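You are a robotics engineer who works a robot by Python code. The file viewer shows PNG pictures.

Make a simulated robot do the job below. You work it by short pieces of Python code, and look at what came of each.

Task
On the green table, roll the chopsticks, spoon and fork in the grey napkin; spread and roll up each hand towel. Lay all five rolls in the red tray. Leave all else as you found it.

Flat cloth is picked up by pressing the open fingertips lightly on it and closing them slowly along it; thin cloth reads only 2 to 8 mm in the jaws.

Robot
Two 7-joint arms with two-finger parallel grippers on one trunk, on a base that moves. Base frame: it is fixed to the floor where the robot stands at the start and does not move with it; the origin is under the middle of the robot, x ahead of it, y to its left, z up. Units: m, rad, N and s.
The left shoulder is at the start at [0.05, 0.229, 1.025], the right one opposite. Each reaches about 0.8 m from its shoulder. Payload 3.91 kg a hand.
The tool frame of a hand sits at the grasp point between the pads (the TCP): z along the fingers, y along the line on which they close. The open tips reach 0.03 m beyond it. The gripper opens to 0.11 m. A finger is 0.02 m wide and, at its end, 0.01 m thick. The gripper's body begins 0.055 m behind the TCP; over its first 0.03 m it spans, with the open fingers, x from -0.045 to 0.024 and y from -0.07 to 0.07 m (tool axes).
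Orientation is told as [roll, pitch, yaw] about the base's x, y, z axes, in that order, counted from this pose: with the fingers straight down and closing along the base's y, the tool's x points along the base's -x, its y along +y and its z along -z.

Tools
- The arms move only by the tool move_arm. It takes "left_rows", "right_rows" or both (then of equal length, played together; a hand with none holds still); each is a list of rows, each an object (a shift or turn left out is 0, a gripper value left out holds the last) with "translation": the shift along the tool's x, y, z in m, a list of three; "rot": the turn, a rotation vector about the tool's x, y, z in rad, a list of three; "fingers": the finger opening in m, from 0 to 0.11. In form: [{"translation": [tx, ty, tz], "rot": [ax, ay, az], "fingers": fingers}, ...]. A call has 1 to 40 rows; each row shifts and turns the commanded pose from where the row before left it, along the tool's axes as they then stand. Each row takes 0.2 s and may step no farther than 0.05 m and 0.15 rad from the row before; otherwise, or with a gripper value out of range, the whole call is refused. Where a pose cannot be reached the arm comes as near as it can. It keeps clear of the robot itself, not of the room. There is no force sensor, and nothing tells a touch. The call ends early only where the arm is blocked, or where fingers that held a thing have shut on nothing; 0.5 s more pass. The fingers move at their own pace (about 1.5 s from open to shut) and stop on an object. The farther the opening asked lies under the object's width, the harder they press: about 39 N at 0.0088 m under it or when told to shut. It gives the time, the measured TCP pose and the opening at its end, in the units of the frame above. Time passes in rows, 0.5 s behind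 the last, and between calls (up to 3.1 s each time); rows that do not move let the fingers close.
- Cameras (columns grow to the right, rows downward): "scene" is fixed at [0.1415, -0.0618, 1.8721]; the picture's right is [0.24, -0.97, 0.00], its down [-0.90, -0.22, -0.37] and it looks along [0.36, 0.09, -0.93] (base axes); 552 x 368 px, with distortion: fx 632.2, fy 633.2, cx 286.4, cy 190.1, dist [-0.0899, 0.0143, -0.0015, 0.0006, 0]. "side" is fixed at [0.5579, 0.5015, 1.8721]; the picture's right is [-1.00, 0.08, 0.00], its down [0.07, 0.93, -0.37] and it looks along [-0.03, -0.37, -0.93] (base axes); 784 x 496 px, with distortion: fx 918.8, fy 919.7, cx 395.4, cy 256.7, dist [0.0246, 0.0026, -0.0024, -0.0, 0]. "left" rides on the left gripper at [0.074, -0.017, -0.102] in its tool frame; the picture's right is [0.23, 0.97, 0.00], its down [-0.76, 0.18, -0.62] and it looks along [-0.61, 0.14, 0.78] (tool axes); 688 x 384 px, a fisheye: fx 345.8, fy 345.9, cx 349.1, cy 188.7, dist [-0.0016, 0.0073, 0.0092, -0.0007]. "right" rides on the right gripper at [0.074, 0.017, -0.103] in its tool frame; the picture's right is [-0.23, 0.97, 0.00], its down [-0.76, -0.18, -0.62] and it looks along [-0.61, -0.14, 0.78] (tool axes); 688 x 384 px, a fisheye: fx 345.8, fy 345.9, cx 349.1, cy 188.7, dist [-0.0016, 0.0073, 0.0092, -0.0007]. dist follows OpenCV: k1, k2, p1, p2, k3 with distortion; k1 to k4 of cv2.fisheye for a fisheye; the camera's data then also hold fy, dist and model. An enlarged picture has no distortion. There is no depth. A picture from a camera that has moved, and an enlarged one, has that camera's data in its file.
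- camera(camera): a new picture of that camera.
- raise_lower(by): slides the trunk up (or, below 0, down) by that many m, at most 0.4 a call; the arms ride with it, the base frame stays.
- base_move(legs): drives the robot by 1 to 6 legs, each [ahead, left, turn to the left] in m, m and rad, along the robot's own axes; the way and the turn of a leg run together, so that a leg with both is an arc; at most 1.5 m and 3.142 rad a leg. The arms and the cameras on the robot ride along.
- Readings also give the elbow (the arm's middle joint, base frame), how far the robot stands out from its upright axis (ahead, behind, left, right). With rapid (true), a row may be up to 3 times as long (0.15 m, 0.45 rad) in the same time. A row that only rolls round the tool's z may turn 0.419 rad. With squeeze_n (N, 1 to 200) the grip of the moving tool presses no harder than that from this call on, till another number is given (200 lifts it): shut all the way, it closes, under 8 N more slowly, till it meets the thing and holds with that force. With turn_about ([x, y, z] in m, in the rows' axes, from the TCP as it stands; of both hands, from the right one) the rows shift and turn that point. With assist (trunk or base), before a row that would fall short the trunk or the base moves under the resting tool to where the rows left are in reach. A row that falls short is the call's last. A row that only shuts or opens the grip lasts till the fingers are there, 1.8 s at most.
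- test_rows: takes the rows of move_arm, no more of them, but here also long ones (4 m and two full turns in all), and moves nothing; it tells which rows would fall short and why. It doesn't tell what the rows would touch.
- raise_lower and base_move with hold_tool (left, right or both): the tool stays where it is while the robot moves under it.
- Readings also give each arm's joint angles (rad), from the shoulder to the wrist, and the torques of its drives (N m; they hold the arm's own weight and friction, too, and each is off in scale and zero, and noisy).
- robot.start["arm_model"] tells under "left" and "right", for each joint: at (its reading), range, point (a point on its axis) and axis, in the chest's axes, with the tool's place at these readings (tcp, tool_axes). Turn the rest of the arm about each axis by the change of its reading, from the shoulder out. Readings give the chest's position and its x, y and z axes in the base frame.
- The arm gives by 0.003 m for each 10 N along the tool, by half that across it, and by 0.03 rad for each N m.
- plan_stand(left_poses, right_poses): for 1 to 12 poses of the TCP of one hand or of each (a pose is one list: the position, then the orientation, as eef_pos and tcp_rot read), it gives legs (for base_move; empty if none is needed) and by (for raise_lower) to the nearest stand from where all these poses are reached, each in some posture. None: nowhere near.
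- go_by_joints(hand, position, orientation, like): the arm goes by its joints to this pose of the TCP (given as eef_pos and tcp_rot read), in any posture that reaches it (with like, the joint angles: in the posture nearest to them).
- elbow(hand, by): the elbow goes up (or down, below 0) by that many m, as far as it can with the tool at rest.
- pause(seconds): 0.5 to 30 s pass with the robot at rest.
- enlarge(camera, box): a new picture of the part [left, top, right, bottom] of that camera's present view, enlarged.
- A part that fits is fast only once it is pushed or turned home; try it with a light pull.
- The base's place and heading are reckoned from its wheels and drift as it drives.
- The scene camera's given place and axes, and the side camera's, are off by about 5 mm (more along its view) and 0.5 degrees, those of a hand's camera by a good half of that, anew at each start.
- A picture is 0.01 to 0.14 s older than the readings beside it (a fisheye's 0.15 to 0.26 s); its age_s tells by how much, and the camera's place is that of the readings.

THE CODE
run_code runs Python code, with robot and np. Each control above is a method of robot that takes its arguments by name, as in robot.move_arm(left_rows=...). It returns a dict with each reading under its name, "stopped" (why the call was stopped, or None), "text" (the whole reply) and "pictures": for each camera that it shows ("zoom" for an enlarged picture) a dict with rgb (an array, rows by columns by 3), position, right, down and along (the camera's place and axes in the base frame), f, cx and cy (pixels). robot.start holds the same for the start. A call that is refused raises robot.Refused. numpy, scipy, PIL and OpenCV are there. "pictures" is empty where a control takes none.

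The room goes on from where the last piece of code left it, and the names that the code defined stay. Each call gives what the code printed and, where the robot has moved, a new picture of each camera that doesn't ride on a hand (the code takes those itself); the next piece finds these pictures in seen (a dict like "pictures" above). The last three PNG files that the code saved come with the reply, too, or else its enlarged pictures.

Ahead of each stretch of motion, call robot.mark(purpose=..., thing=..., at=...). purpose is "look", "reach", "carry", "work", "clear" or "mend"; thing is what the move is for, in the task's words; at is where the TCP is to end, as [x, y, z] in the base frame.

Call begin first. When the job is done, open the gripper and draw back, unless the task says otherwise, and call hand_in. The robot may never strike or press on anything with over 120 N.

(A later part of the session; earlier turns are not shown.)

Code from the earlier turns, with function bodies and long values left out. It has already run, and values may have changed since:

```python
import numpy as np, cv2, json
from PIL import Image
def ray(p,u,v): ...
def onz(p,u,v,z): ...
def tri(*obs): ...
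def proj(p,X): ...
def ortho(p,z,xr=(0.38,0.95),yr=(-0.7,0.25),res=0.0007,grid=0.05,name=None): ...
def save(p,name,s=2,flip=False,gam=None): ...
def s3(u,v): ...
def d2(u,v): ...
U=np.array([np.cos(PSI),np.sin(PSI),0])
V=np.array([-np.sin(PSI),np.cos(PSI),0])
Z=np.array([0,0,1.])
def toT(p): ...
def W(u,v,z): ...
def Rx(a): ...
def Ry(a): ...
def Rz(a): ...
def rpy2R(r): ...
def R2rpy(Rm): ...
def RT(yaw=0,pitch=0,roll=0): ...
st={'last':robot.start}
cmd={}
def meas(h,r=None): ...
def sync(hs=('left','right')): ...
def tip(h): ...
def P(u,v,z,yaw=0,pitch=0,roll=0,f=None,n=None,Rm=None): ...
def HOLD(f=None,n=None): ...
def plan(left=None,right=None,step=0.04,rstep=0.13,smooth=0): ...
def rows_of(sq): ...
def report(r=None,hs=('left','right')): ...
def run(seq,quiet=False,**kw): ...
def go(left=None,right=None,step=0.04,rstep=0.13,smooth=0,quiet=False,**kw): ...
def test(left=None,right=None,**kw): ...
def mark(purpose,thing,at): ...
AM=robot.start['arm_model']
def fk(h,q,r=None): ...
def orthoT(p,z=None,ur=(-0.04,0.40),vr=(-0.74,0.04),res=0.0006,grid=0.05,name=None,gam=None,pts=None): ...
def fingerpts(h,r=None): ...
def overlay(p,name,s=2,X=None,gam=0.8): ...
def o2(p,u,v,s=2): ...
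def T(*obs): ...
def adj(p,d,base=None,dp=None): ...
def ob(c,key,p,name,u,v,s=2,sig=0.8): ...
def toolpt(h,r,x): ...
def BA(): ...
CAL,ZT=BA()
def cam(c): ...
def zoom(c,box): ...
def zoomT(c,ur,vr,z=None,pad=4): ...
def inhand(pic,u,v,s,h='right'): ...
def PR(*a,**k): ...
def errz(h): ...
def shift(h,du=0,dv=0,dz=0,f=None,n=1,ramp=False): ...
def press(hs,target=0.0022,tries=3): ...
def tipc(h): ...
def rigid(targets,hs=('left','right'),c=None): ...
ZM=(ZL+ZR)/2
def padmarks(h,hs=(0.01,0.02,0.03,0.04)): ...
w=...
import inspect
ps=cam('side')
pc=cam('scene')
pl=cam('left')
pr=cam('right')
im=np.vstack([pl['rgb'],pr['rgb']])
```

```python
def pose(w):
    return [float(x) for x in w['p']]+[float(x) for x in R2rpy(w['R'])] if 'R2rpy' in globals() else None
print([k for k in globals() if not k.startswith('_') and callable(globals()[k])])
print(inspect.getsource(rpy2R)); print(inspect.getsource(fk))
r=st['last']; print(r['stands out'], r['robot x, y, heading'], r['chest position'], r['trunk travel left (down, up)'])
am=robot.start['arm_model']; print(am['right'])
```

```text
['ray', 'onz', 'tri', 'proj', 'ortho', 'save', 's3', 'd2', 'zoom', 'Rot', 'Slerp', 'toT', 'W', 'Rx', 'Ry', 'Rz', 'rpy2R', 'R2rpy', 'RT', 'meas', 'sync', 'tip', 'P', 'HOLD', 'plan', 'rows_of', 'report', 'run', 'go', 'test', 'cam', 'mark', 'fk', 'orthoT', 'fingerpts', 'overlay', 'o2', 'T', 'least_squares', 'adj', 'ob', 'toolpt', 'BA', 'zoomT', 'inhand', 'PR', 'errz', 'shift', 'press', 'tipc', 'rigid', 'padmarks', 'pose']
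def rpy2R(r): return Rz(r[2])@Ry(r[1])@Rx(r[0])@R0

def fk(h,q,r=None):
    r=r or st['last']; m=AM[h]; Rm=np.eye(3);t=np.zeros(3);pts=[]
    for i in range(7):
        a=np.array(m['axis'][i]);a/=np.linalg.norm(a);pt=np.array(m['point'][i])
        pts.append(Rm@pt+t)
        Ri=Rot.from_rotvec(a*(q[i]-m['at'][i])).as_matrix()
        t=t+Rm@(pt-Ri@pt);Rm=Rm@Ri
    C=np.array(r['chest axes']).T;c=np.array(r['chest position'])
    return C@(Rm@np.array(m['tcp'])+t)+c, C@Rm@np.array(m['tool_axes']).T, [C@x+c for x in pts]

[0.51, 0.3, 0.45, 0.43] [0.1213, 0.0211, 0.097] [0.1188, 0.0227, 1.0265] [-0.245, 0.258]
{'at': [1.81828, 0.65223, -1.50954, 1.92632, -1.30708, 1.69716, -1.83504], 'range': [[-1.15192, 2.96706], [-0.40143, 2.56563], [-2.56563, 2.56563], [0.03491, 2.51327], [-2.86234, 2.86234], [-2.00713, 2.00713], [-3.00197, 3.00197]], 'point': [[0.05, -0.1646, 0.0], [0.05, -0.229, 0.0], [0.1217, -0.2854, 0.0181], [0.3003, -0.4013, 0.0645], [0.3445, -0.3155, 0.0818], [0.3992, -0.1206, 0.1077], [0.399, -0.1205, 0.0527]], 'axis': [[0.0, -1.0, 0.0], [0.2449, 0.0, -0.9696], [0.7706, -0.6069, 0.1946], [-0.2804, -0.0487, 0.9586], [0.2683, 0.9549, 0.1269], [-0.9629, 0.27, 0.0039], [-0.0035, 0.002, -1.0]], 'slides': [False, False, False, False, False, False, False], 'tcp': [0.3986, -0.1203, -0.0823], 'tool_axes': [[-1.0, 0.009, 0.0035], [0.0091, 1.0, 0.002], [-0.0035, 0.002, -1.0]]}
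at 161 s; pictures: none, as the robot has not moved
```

```python
def reach(h,w,dz=0,du=0,dv=0,cz=None):
    r=st['last']; C=np.array(r['chest axes']).T;c=np.array(r['chest position']).copy()
    if cz is not None: c[2]=cz
    sh=C@np.array(AM[h]['point'][1])+c+dz*Z+du*U+dv*V
    wr=w['p']-0.19*w['R'][:,2]
    return round(float(np.linalg.norm(wr-sh)),3)
for (u,z,pt) in [(0.075,1.27,-14),(0.30,1.235,-14),(0.30,1.235,-24),(0.30,1.235,-34),(0.225,1.16,-14),(0.255,1.16,-14),(0.255,1.16,-24)]:
    w=rigid([dict(u=u,v=-0.222,z=z,pitch=pt)])
    print(u,z,pt,[reach(h,w[h][0],dz=0.25) for h in w])
w=rigid([dict(u=0.30,v=-0.222,z=1.235,pitch=-24),dict(u=0.225,v=-0.222,z=1.16,pitch=-20),dict(u=0.255,v=-0.222,z=1.16,pitch=-14)])
r=robot.plan_stand(left_poses=[pose(x) for x in w['left']],right_poses=[pose(x) for x in w['right']]); print(r['text'])
```

```text
0.075 1.27 -14 [0.437, 0.404]
0.3 1.235 -14 [0.615, 0.595]
0.3 1.235 -24 [0.581, 0.559]
0.3 1.235 -34 [0.546, 0.522]
0.225 1.16 -14 [0.529, 0.504]
0.255 1.16 -14 [0.557, 0.534]
0.255 1.16 -24 [0.522, 0.497]
legs: [[0.075, -0.075, 0.0]]
by: 0.2
at 161 s; pictures: scene, side
```

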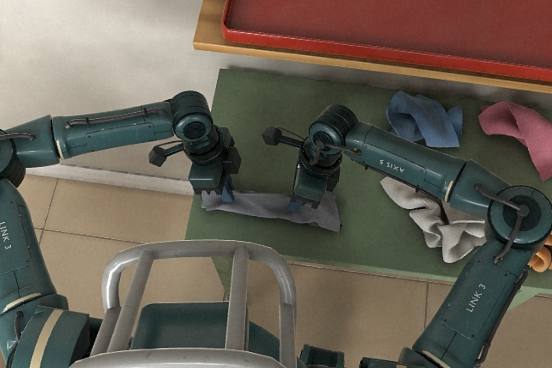

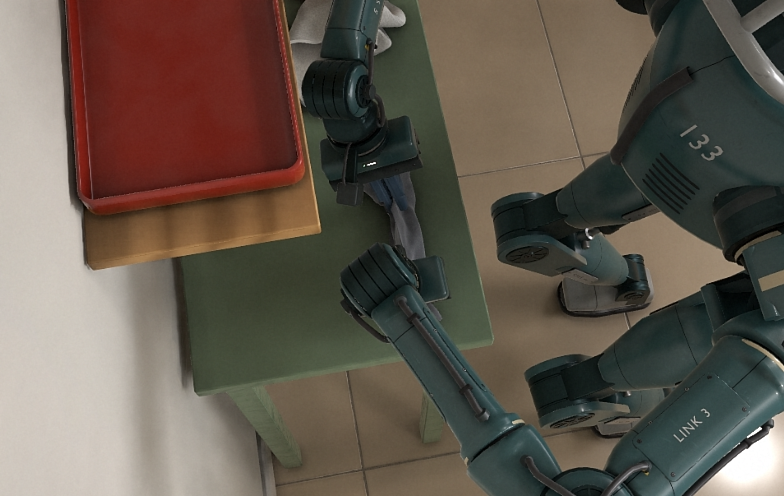

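```python
mark('carry','napkin roll',W(0.25,-0.222,1.19))
w=rigid([dict(u=0.088,v=-0.139,z=0.815,pitch=-3,n=2),dict(u=0.078,v=-0.142,z=0.86,pitch=-12,n=3),dict(u=0.072,v=-0.16,z=0.94,pitch=-17,n=3)])
go(**w,smooth=1)
r=robot.raise_lower(by=0.25); st['last']=r; print(r['text'][:300]); 
for h in cmd: cmd[h]=(cmd[h][0]+Z*0.25,cmd[h][1])
report()
pl=cam('left'); pr=cam('right')
im=np.vstack([pl['rgb'],pr['rgb']]); Image.fromarray(im).resize((1100,1228),Image.LANCZOS).save('c.png')
```

```text
left tip [ 0.0739 -0.1055  0.9401] err mm [0.5 0.1 0.4] rot err [ 0.    -0.001  0.   ] open 0.0027 q [1.99, 0.61, -1.61, 1.99, 1.93, -1.36, -0.22] tq [11.77, -0.13, 6.19, -2.32, -0.17, 0.29, -0.05] elb [-0.0196  0.238   1.1318]
right tip [ 0.0711 -0.2148  0.9411] err mm [ 0.7 -0.4  0.8] rot err [ 0.001  0.006 -0.001] open 0.0029 q [2.05, 0.65, -1.69, 1.97, -1.11, 1.34, -0.26] tq [10.86, -0.28, 5.33, -1.86, -0.04, -0.14, -0.29] elb [-0.0307 -0.5526  1.1429]
t 162.8 stopped None chest z 1.0258
t: 166.4
left_eef_pos: [0.4961, 0.113, 1.2182]
left_tcp_rot: [0.085, -0.242, -1.51]
left_opening: 0.0027
left_joint angles: [1.984, 0.611, -1.613, 1.988, 1.93, -1.36, -0.215]
left_joint torques: [12.73, -0.29, 6.36, -2.62, -0.06, 0.14, -0.05]
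left_elbow: [0.3738, 0.4389, 1.382]
right_eef_pos: [0.507
left tip [ 0.0734 -0.1054  1.1892] err mm [ 0.1  0.2 -0.5] rot err [-0.001 -0.001  0.   ] open 0.0027 q [1.98, 0.61, -1.61, 1.99, 1.93, -1.36, -0.22] tq [12.73, -0.29, 6.36, -2.62, -0.06, 0.14, -0.05] elb [-0.0197  0.2378  1.382 ]
right tip [ 0.0711 -0.2148  1.1898] err mm [ 0.4 -0.4 -0.5] rot err [ 0.003 -0.001 -0.001] open 0.0029 q [2.06, 0.65, -1.7, 1.98, -1.11, 1.33, -0.26] tq [12.02, 0.74, 5.9, -2.09, 0.08, -0.09, -0.27] elb [-0.0326 -0.5526  1.3949]
t 166.4 stopped None chest z 1.2756
at 166 s; pictures: scene, side, c.png
```

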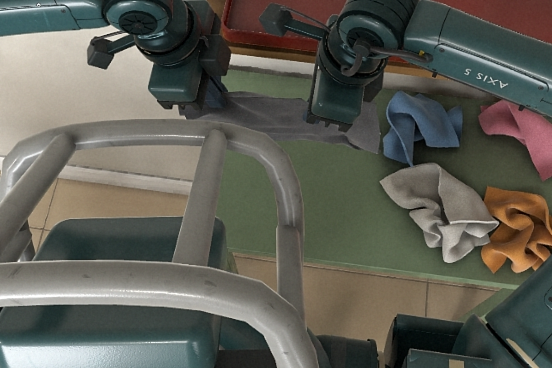

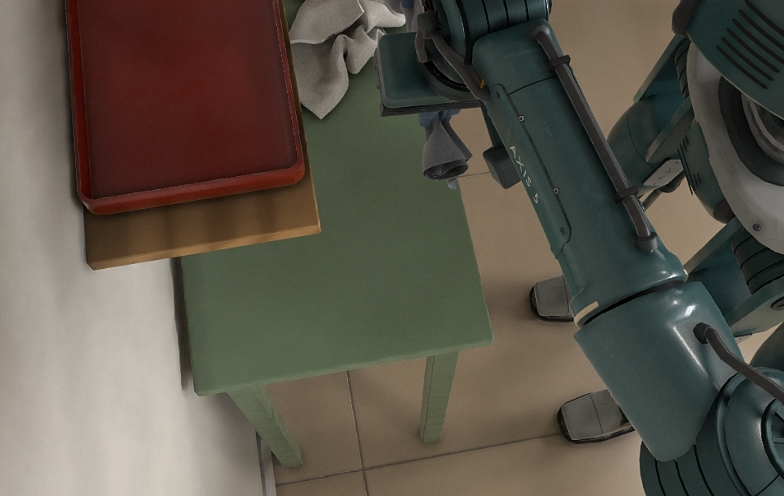

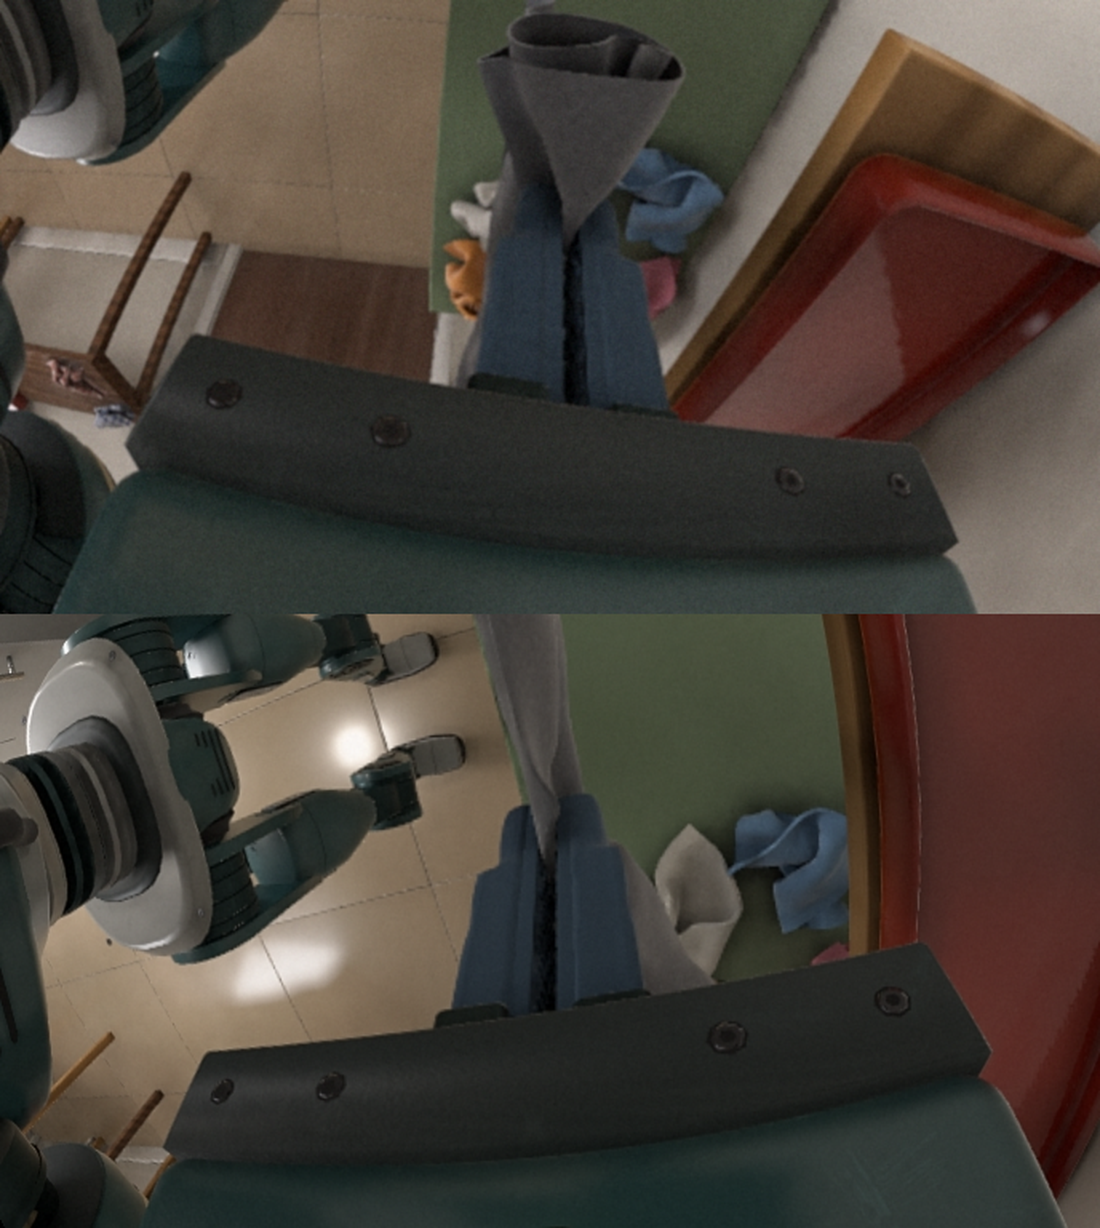

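```python
z1=zoom('scene',[160,60,400,180]); overlay(z1,'a.png',1.6,gam=0.65)
z2=zoom('side',[380,90,520,210]); overlay(z2,'b.png',1.2,gam=0.65)
pl=cam('left'); 
X=np.array([W(u,v,z) for (u,v,z) in [(0.186,-0.043,1.135),(0.386,-0.043,1.135)]+[(0.19,v,1.168) for v in np.arange(-0.1,-0.7,-0.05)]+[(0.378,v,1.168) for v in np.arange(-0.1,-0.7,-0.05)]+[(u,-0.09,1.168) for u in np.arange(0.2,0.37,0.02)]])
overlay(pl,'c.png',2,X)
print(z1['rgb'].shape,z2['rgb'].shape)
```

```text
(372, 552, 3) (501, 784, 3)
at 166 s; pictures: a.png, b.png, c.png
```

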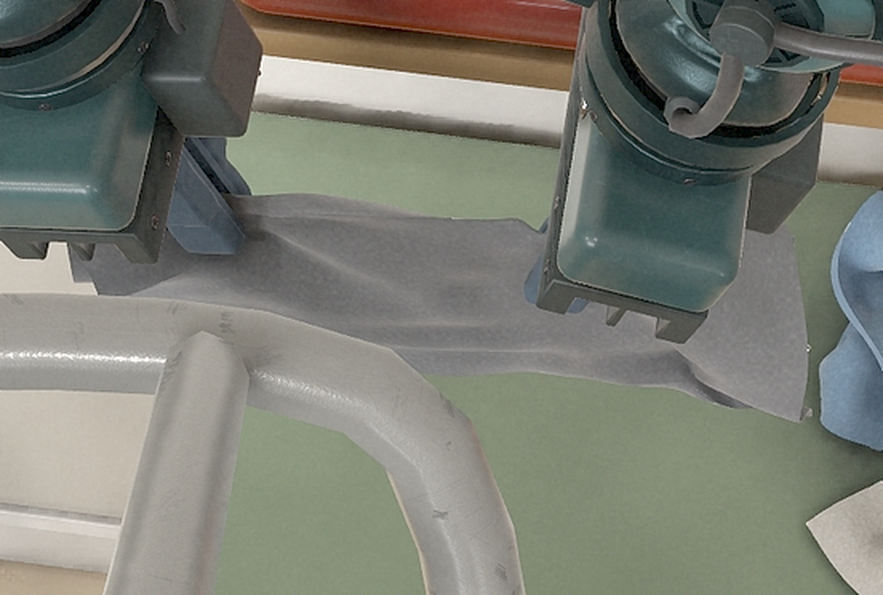

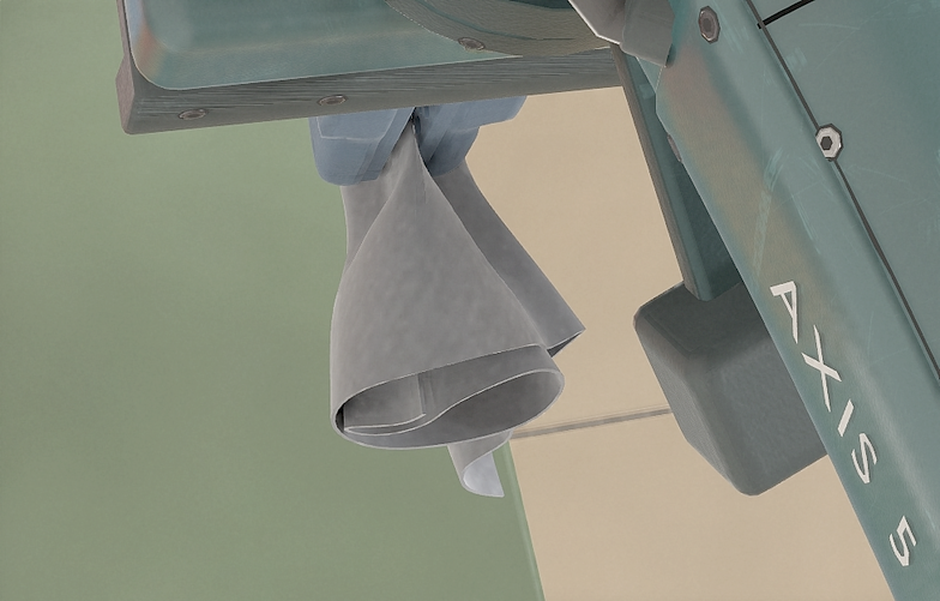

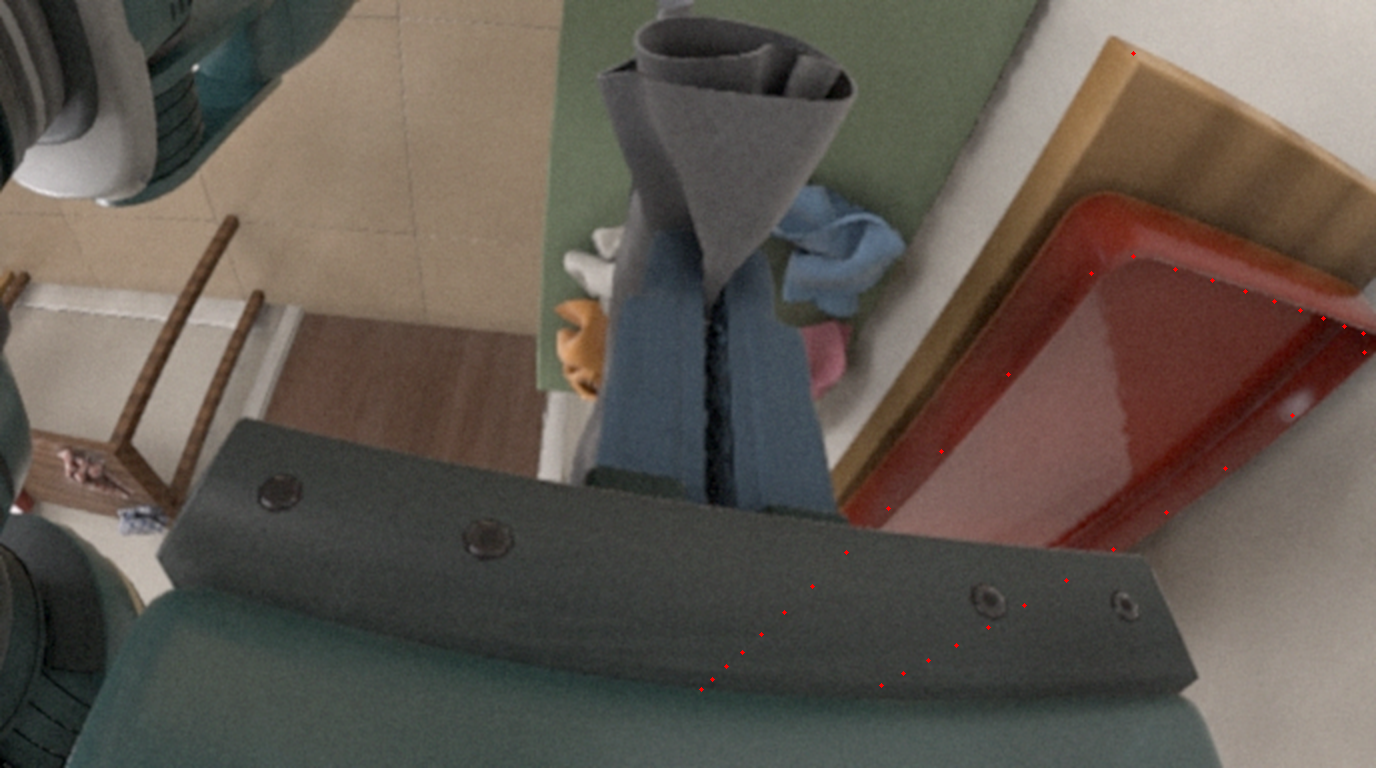

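```python
pr=cam('right'); overlay(pr,'c.png',2,X,gam=0.6)
p0=adj(robot.start['pictures']['scene'],CAL['scene']); overlay(p0,'a.png',2,X)
for h in ('left','right'):
    p0=adj(robot.start['pictures'][h],CAL[h]); print(toT(p0['position']))
p0=adj(robot.start['pictures']['right'],CAL['right']); overlay(p0,'b.png',2,X)
```

```text
[0.0065 0.0407 1.0365]
[-0.1192 -0.2968  1.046 ]
at 166 s; pictures: c.png, a.png, b.png
```

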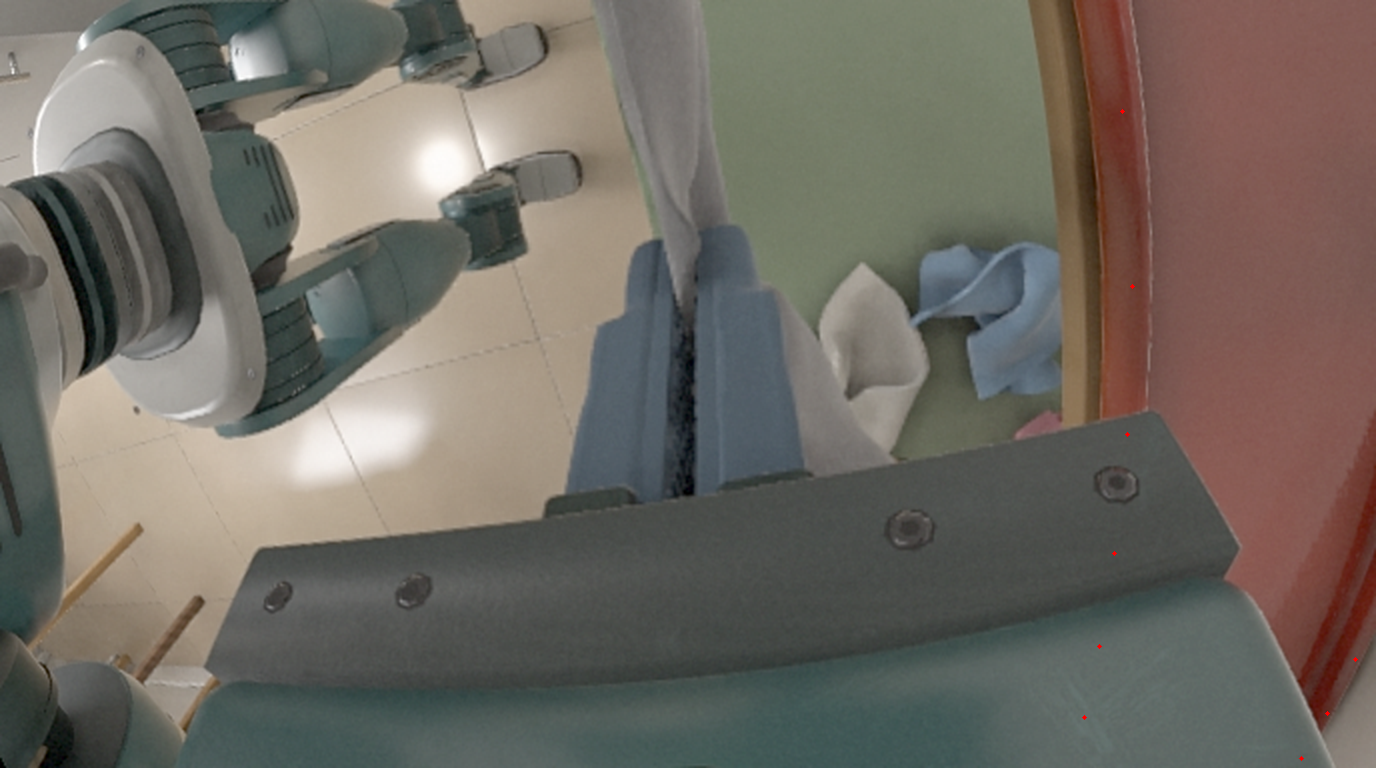

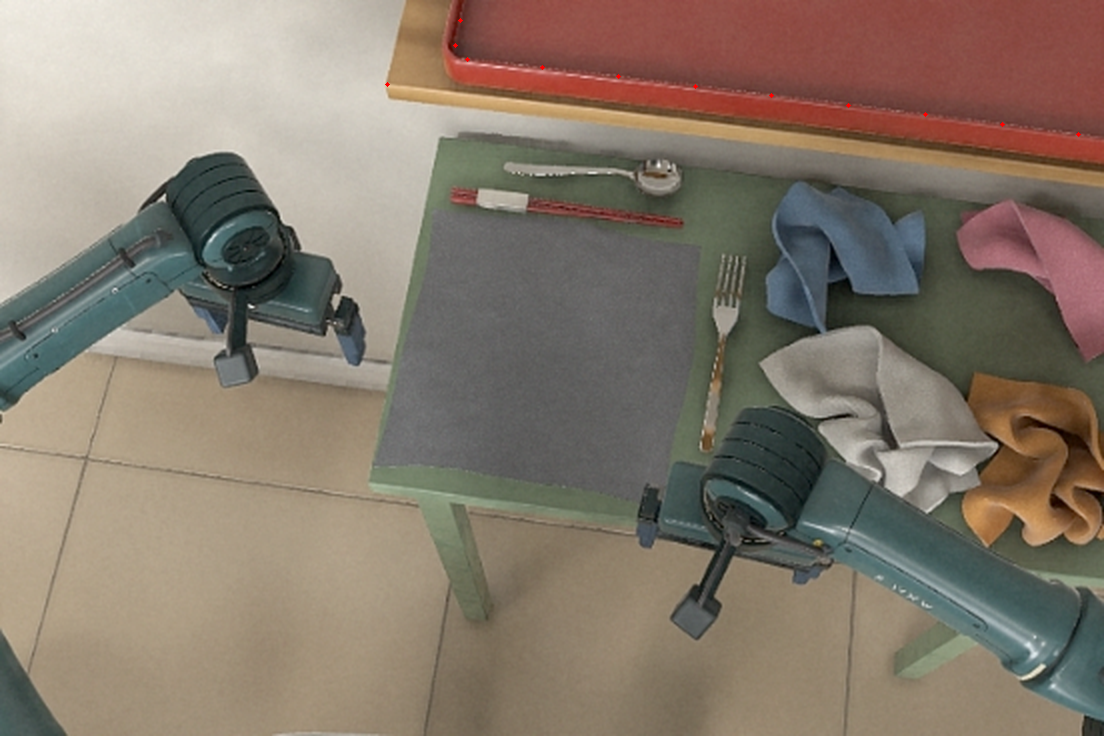

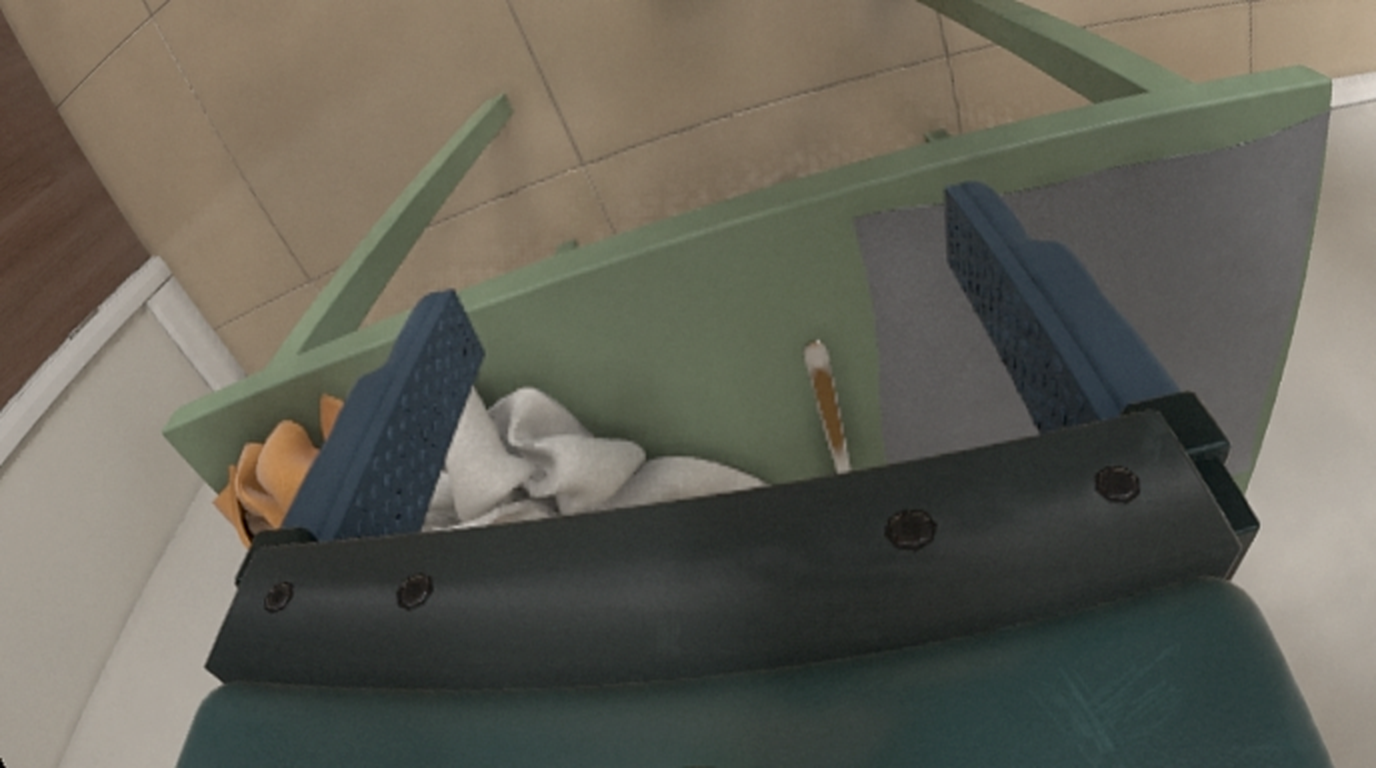

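```python
for v in np.arange(-0.3,-0.7,-0.05): print(round(v,2),np.round(proj(pr,np.array([W(0.378,v,1.168)]))*2))
wA=rigid([dict(u=0.085,v=-0.175,z=1.235,pitch=-1,n=2),dict(u=0.13,v=-0.195,z=1.264,pitch=-3,n=2),dict(u=0.25,v=-0.22,z=1.264,pitch=-7,n=4),dict(u=0.30,v=-0.226,z=1.25,pitch=-9,n=2),dict(u=0.305,v=-0.226,z=1.222,pitch=-9,n=2),
 dict(u=0.228,v=-0.226,z=1.168,pitch=0),dict(u=0.255,v=-0.226,z=1.162,pitch=3)])
test(**wA)
```

```text
-0.3 [[1466.  328.]]
-0.35 [[1441.  431.]]
-0.4 [[1413.  520.]]
-0.45 [[1383.  595.]]
-0.5 [[1354.  659.]]
-0.55 [[1327.  712.]]
-0.6 [[1301.  757.]]
-0.65 [[1277.  796.]]
16 rows: every row is in reach
at 166 s; pictures: scene, side
```

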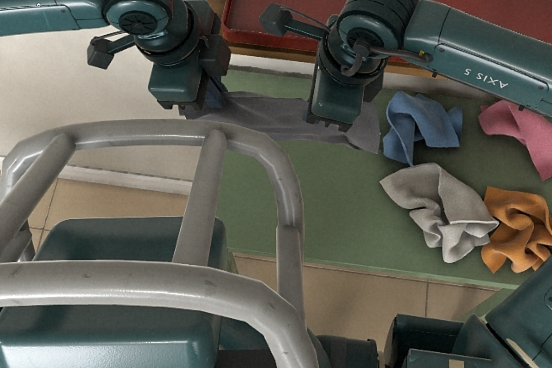

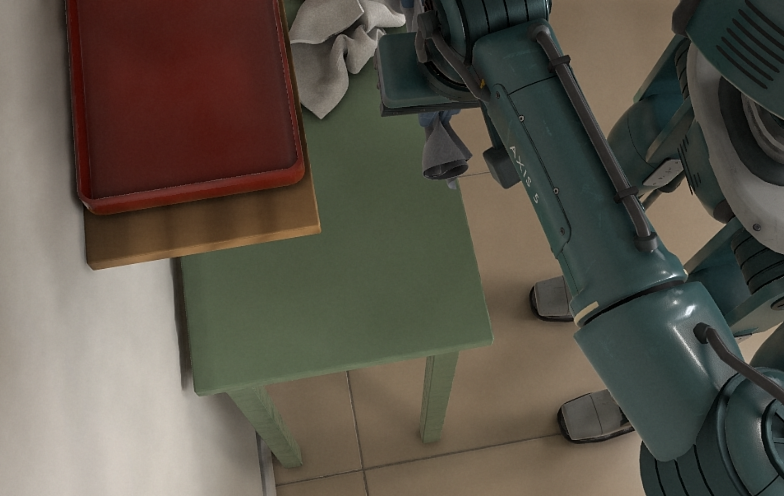

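```python
go(**{h:wA[h][:5] for h in wA},smooth=1)
pl=cam('left'); pr=cam('right')
im=np.vstack([pl['rgb'],pr['rgb']]); im=(255*(im/255.)**0.65).astype(np.uint8); Image.fromarray(im).resize((1100,1228),Image.LANCZOS).save('c.png')
z2=zoom('side',[60,60,330,240]); overlay(z2,'b.png',1.4,gam=0.65)
```

```text
left tip [ 0.3068 -0.1716  1.2219] err mm [0.4 0.2 0. ] rot err [-0.005 -0.    -0.   ] open 0.0027 q [1.88, 0.06, -1.61, 0.82, 1.83, -1.42, -0.84] tq [18.0, 2.76, 4.26, -1.84, -0.35, -0.02, 0.01] elb [0.0341 0.0743 1.3681]
right tip [ 0.3045 -0.2798  1.223 ] err mm [0.7 0.7 0.9] rot err [ 0.    -0.005 -0.001] open 0.0029 q [1.92, 0.41, -1.69, 1.02, -1.22, 1.46, -0.96] tq [16.57, 2.08, 5.27, -1.43, -0.35, -0.25, -0.22] elb [ 0.0127 -0.4864  1.3729]
t 169.4 stopped None chest z 1.2751
at 170 s; pictures: scene, side, c.png, b.png
```

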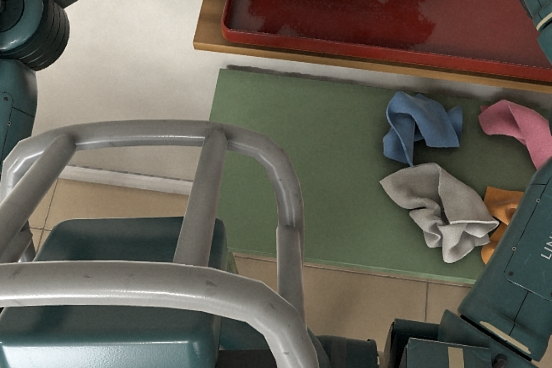

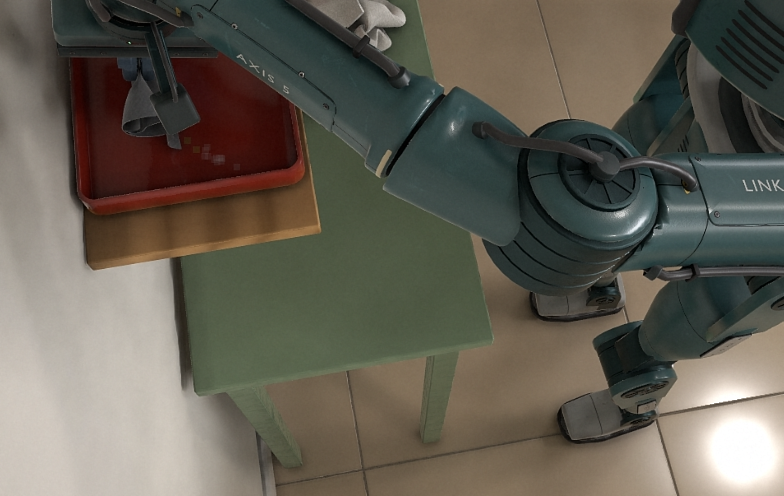

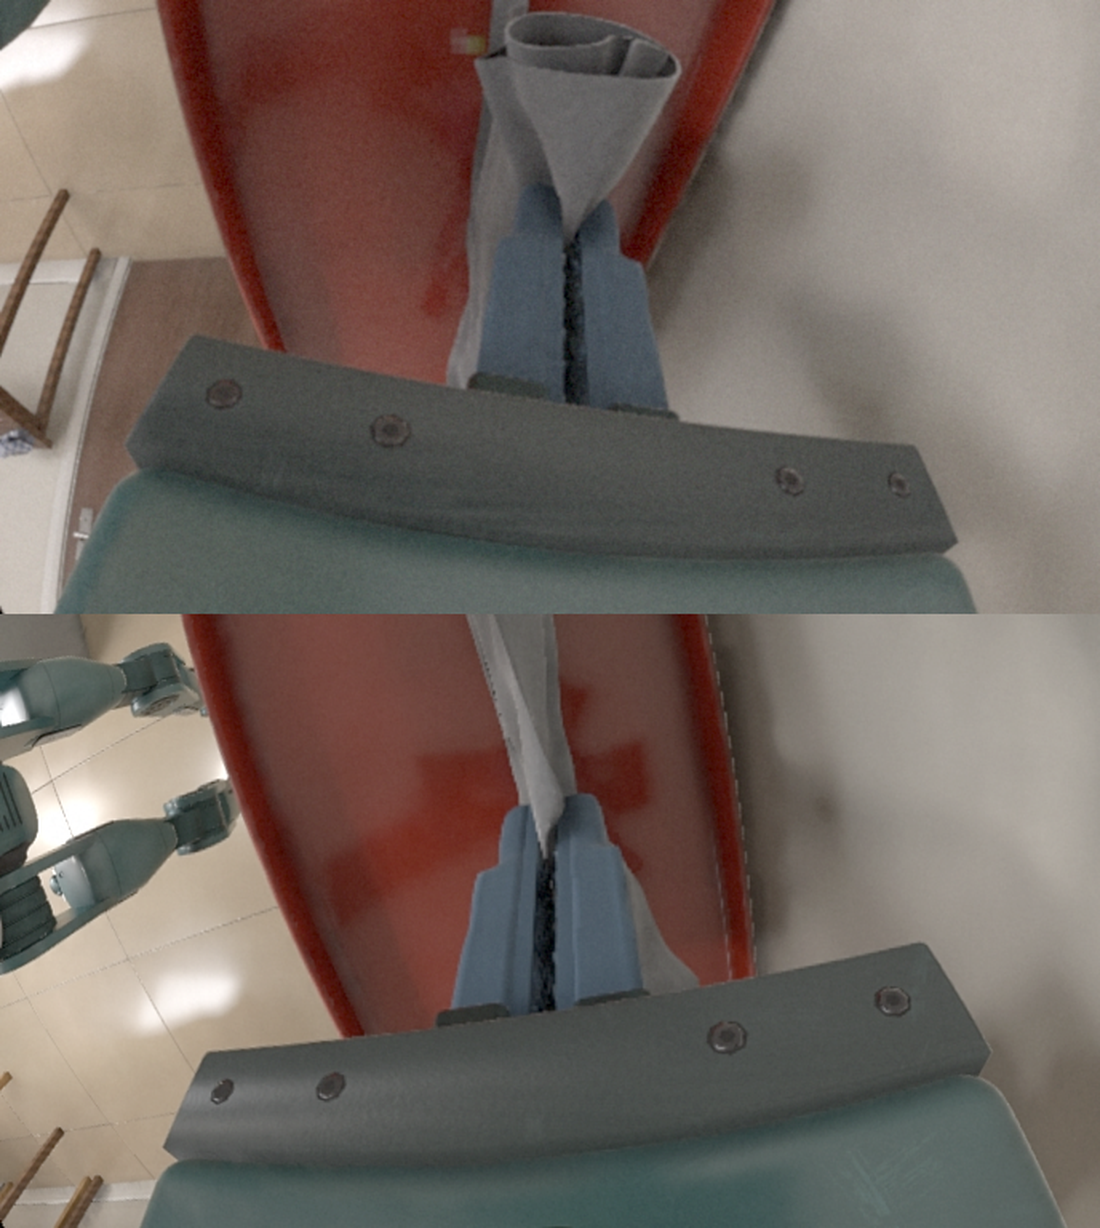

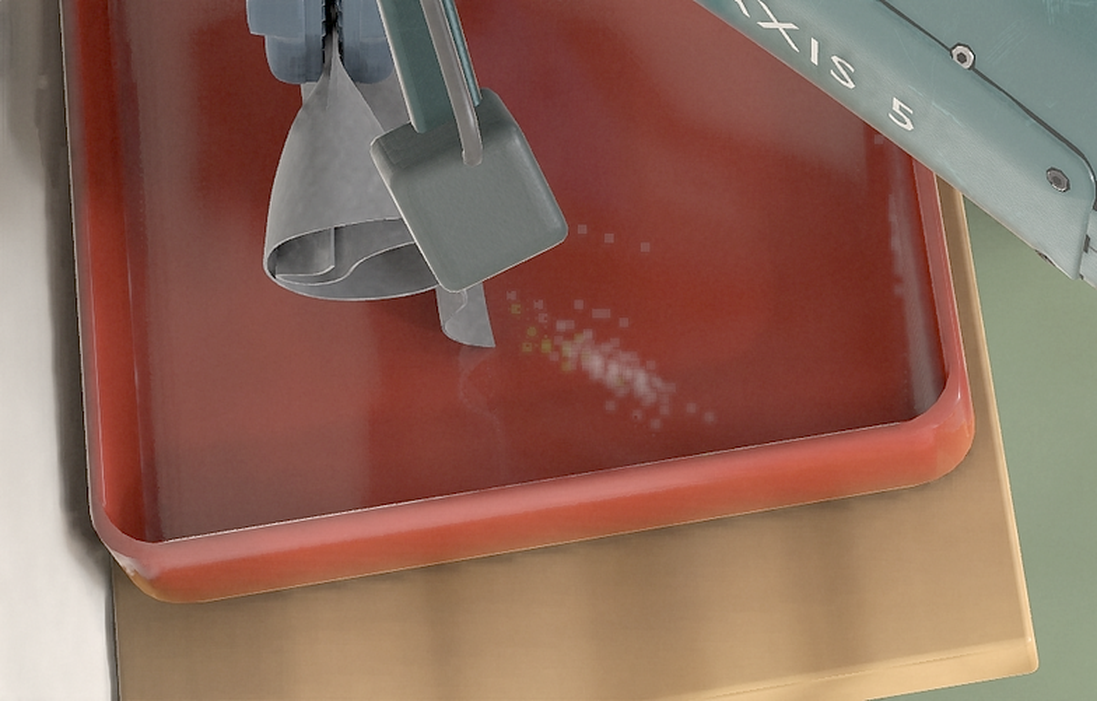

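```python
w=rigid([dict(u=0.292,z=1.203,pitch=1,n=2),dict(u=0.262,z=1.183,pitch=3,n=2),dict(u=0.232,z=1.169,pitch=5,n=2),dict(u=0.233,z=1.164,pitch=7,n=1)])
go(**w,smooth=1)
def both(name='c.png',gam=0.65):
    pl=cam('left'); pr=cam('right')
    im=np.vstack([pl['rgb'],pr['rgb']]); im=(255*(im/255.)**gam).astype(np.uint8); Image.fromarray(im).resize((1100,1228),Image.LANCZOS).save(name); return pl,pr
pl,pr=both()
z2=zoom('side',[60,60,330,240]); overlay(z2,'b.png',1.4,gam=0.65)
```

```text
left tip [ 0.2348 -0.1717  1.1691] err mm [0.1 0.1 5.3] rot err [-0.006 -0.011  0.002] open 0.0027 q [1.84, 0.22, -1.66, 1.24, 1.86, -1.36, -0.59] tq [11.82, 0.54, 3.08, -0.95, -0.29, -0.33, 0.06] elb [0.0339 0.1253 1.3561]
right tip [ 0.2314 -0.2807  1.166 ] err mm [-0.5 -0.3  1.7] rot err [ 0.001 -0.006 -0.005] open 0.0029 q [1.89, 0.58, -1.74, 1.4, -1.19, 1.4, -0.77] tq [14.24, 1.4, 5.63, -1.05, -0.16, -0.07, -0.21] elb [-0.0048 -0.5351  1.3571]
t 171.5 stopped None chest z 1.2759
at 173 s; pictures: scene, side, c.png, b.png
```

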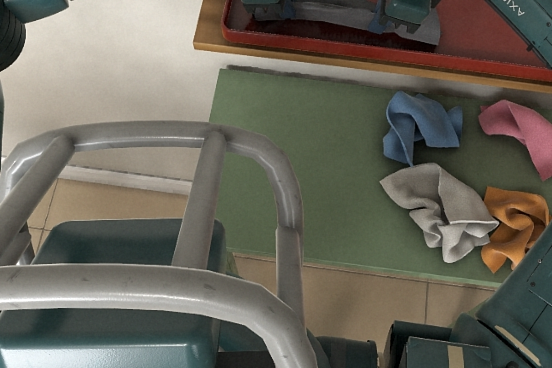

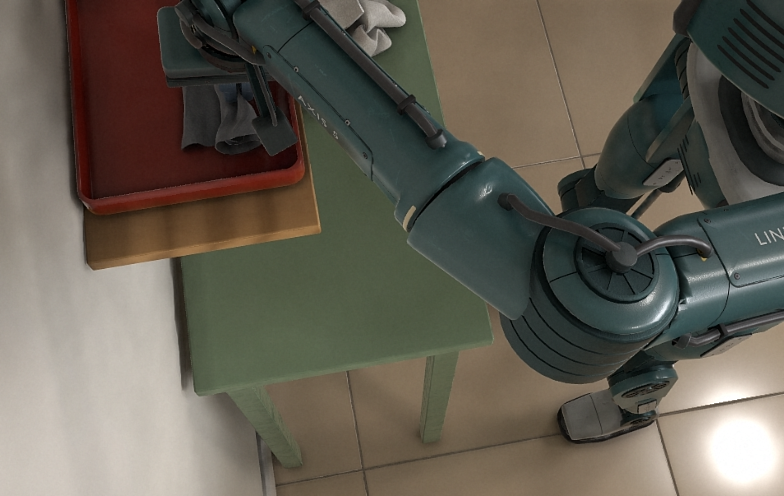

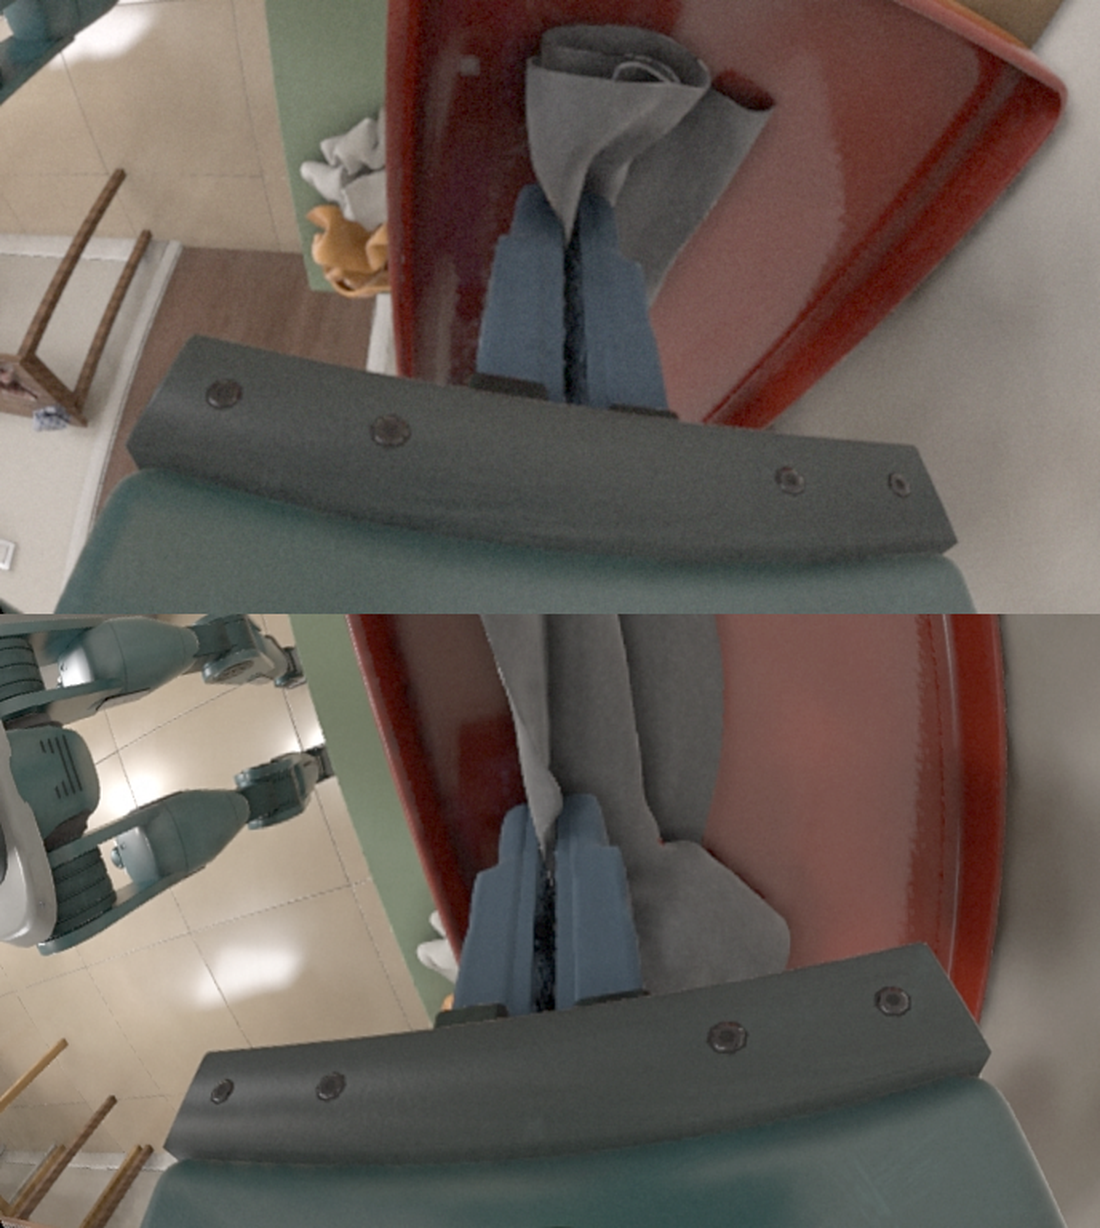

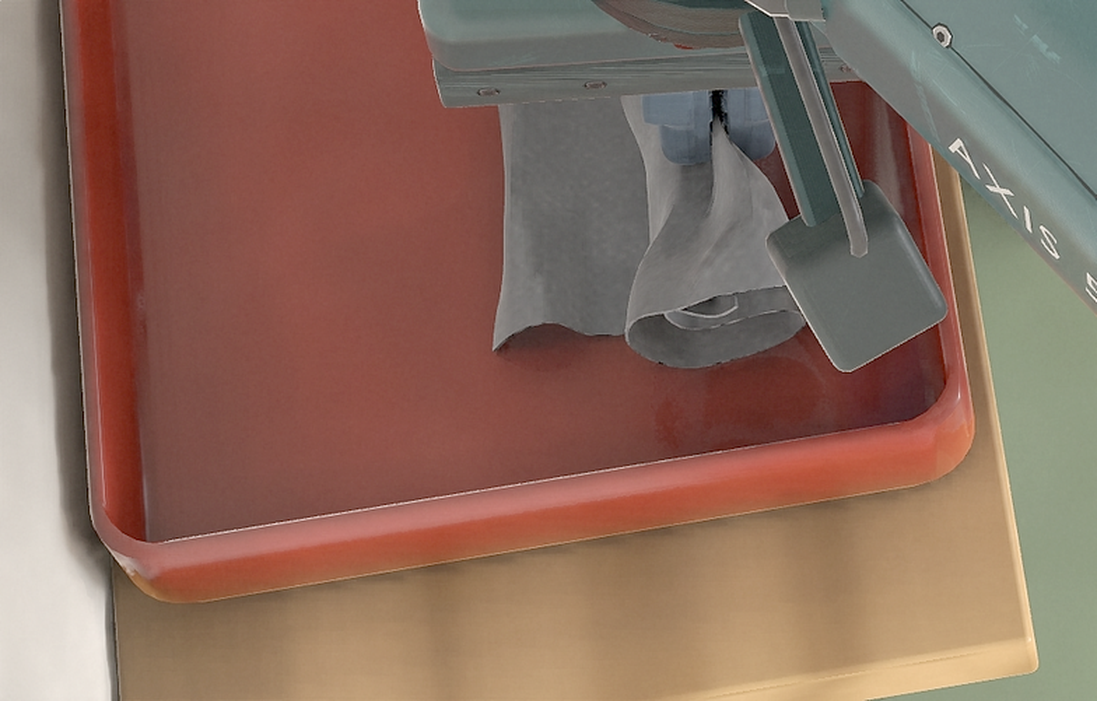

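```python
w=rigid([dict(u=0.243,z=1.1645,pitch=3,n=1),dict(u=0.256,z=1.163,pitch=6,n=2),dict(u=0.268,z=1.160,pitch=8,n=2)])
for x in w['left']: x['p']=x['p']+Z*0.003
go(**w)
pl,pr=both()
z2=zoom('side',[60,60,330,240]); overlay(z2,'b.png',1.4,gam=0.65)
```

```text
left tip [ 0.2665 -0.1719  1.1705] err mm [-3.  -0.2  8. ] rot err [-0.004 -0.006  0.   ] open 0.0027 q [1.78, 0.04, -1.62, 0.78, 1.94, -1.54, -0.83] tq [10.79, 2.34, 1.4, -1.28, -1.02, 0.03, -0.02] elb [0.0407 0.0685 1.3409]
right tip [ 0.2656 -0.2806  1.1646] err mm [-1.3 -0.1  4.1] rot err [ 0.    -0.005  0.001] open 0.0029 q [1.83, 0.39, -1.73, 0.98, -1.1, 1.58, -0.96] tq [13.67, 0.57, 3.42, -1.51, -0.45, 0.05, -0.32] elb [ 0.0236 -0.4815  1.347 ]
t 177.3 stopped None chest z 1.2758
at 177 s; pictures: scene, side, c.png, b.png
```

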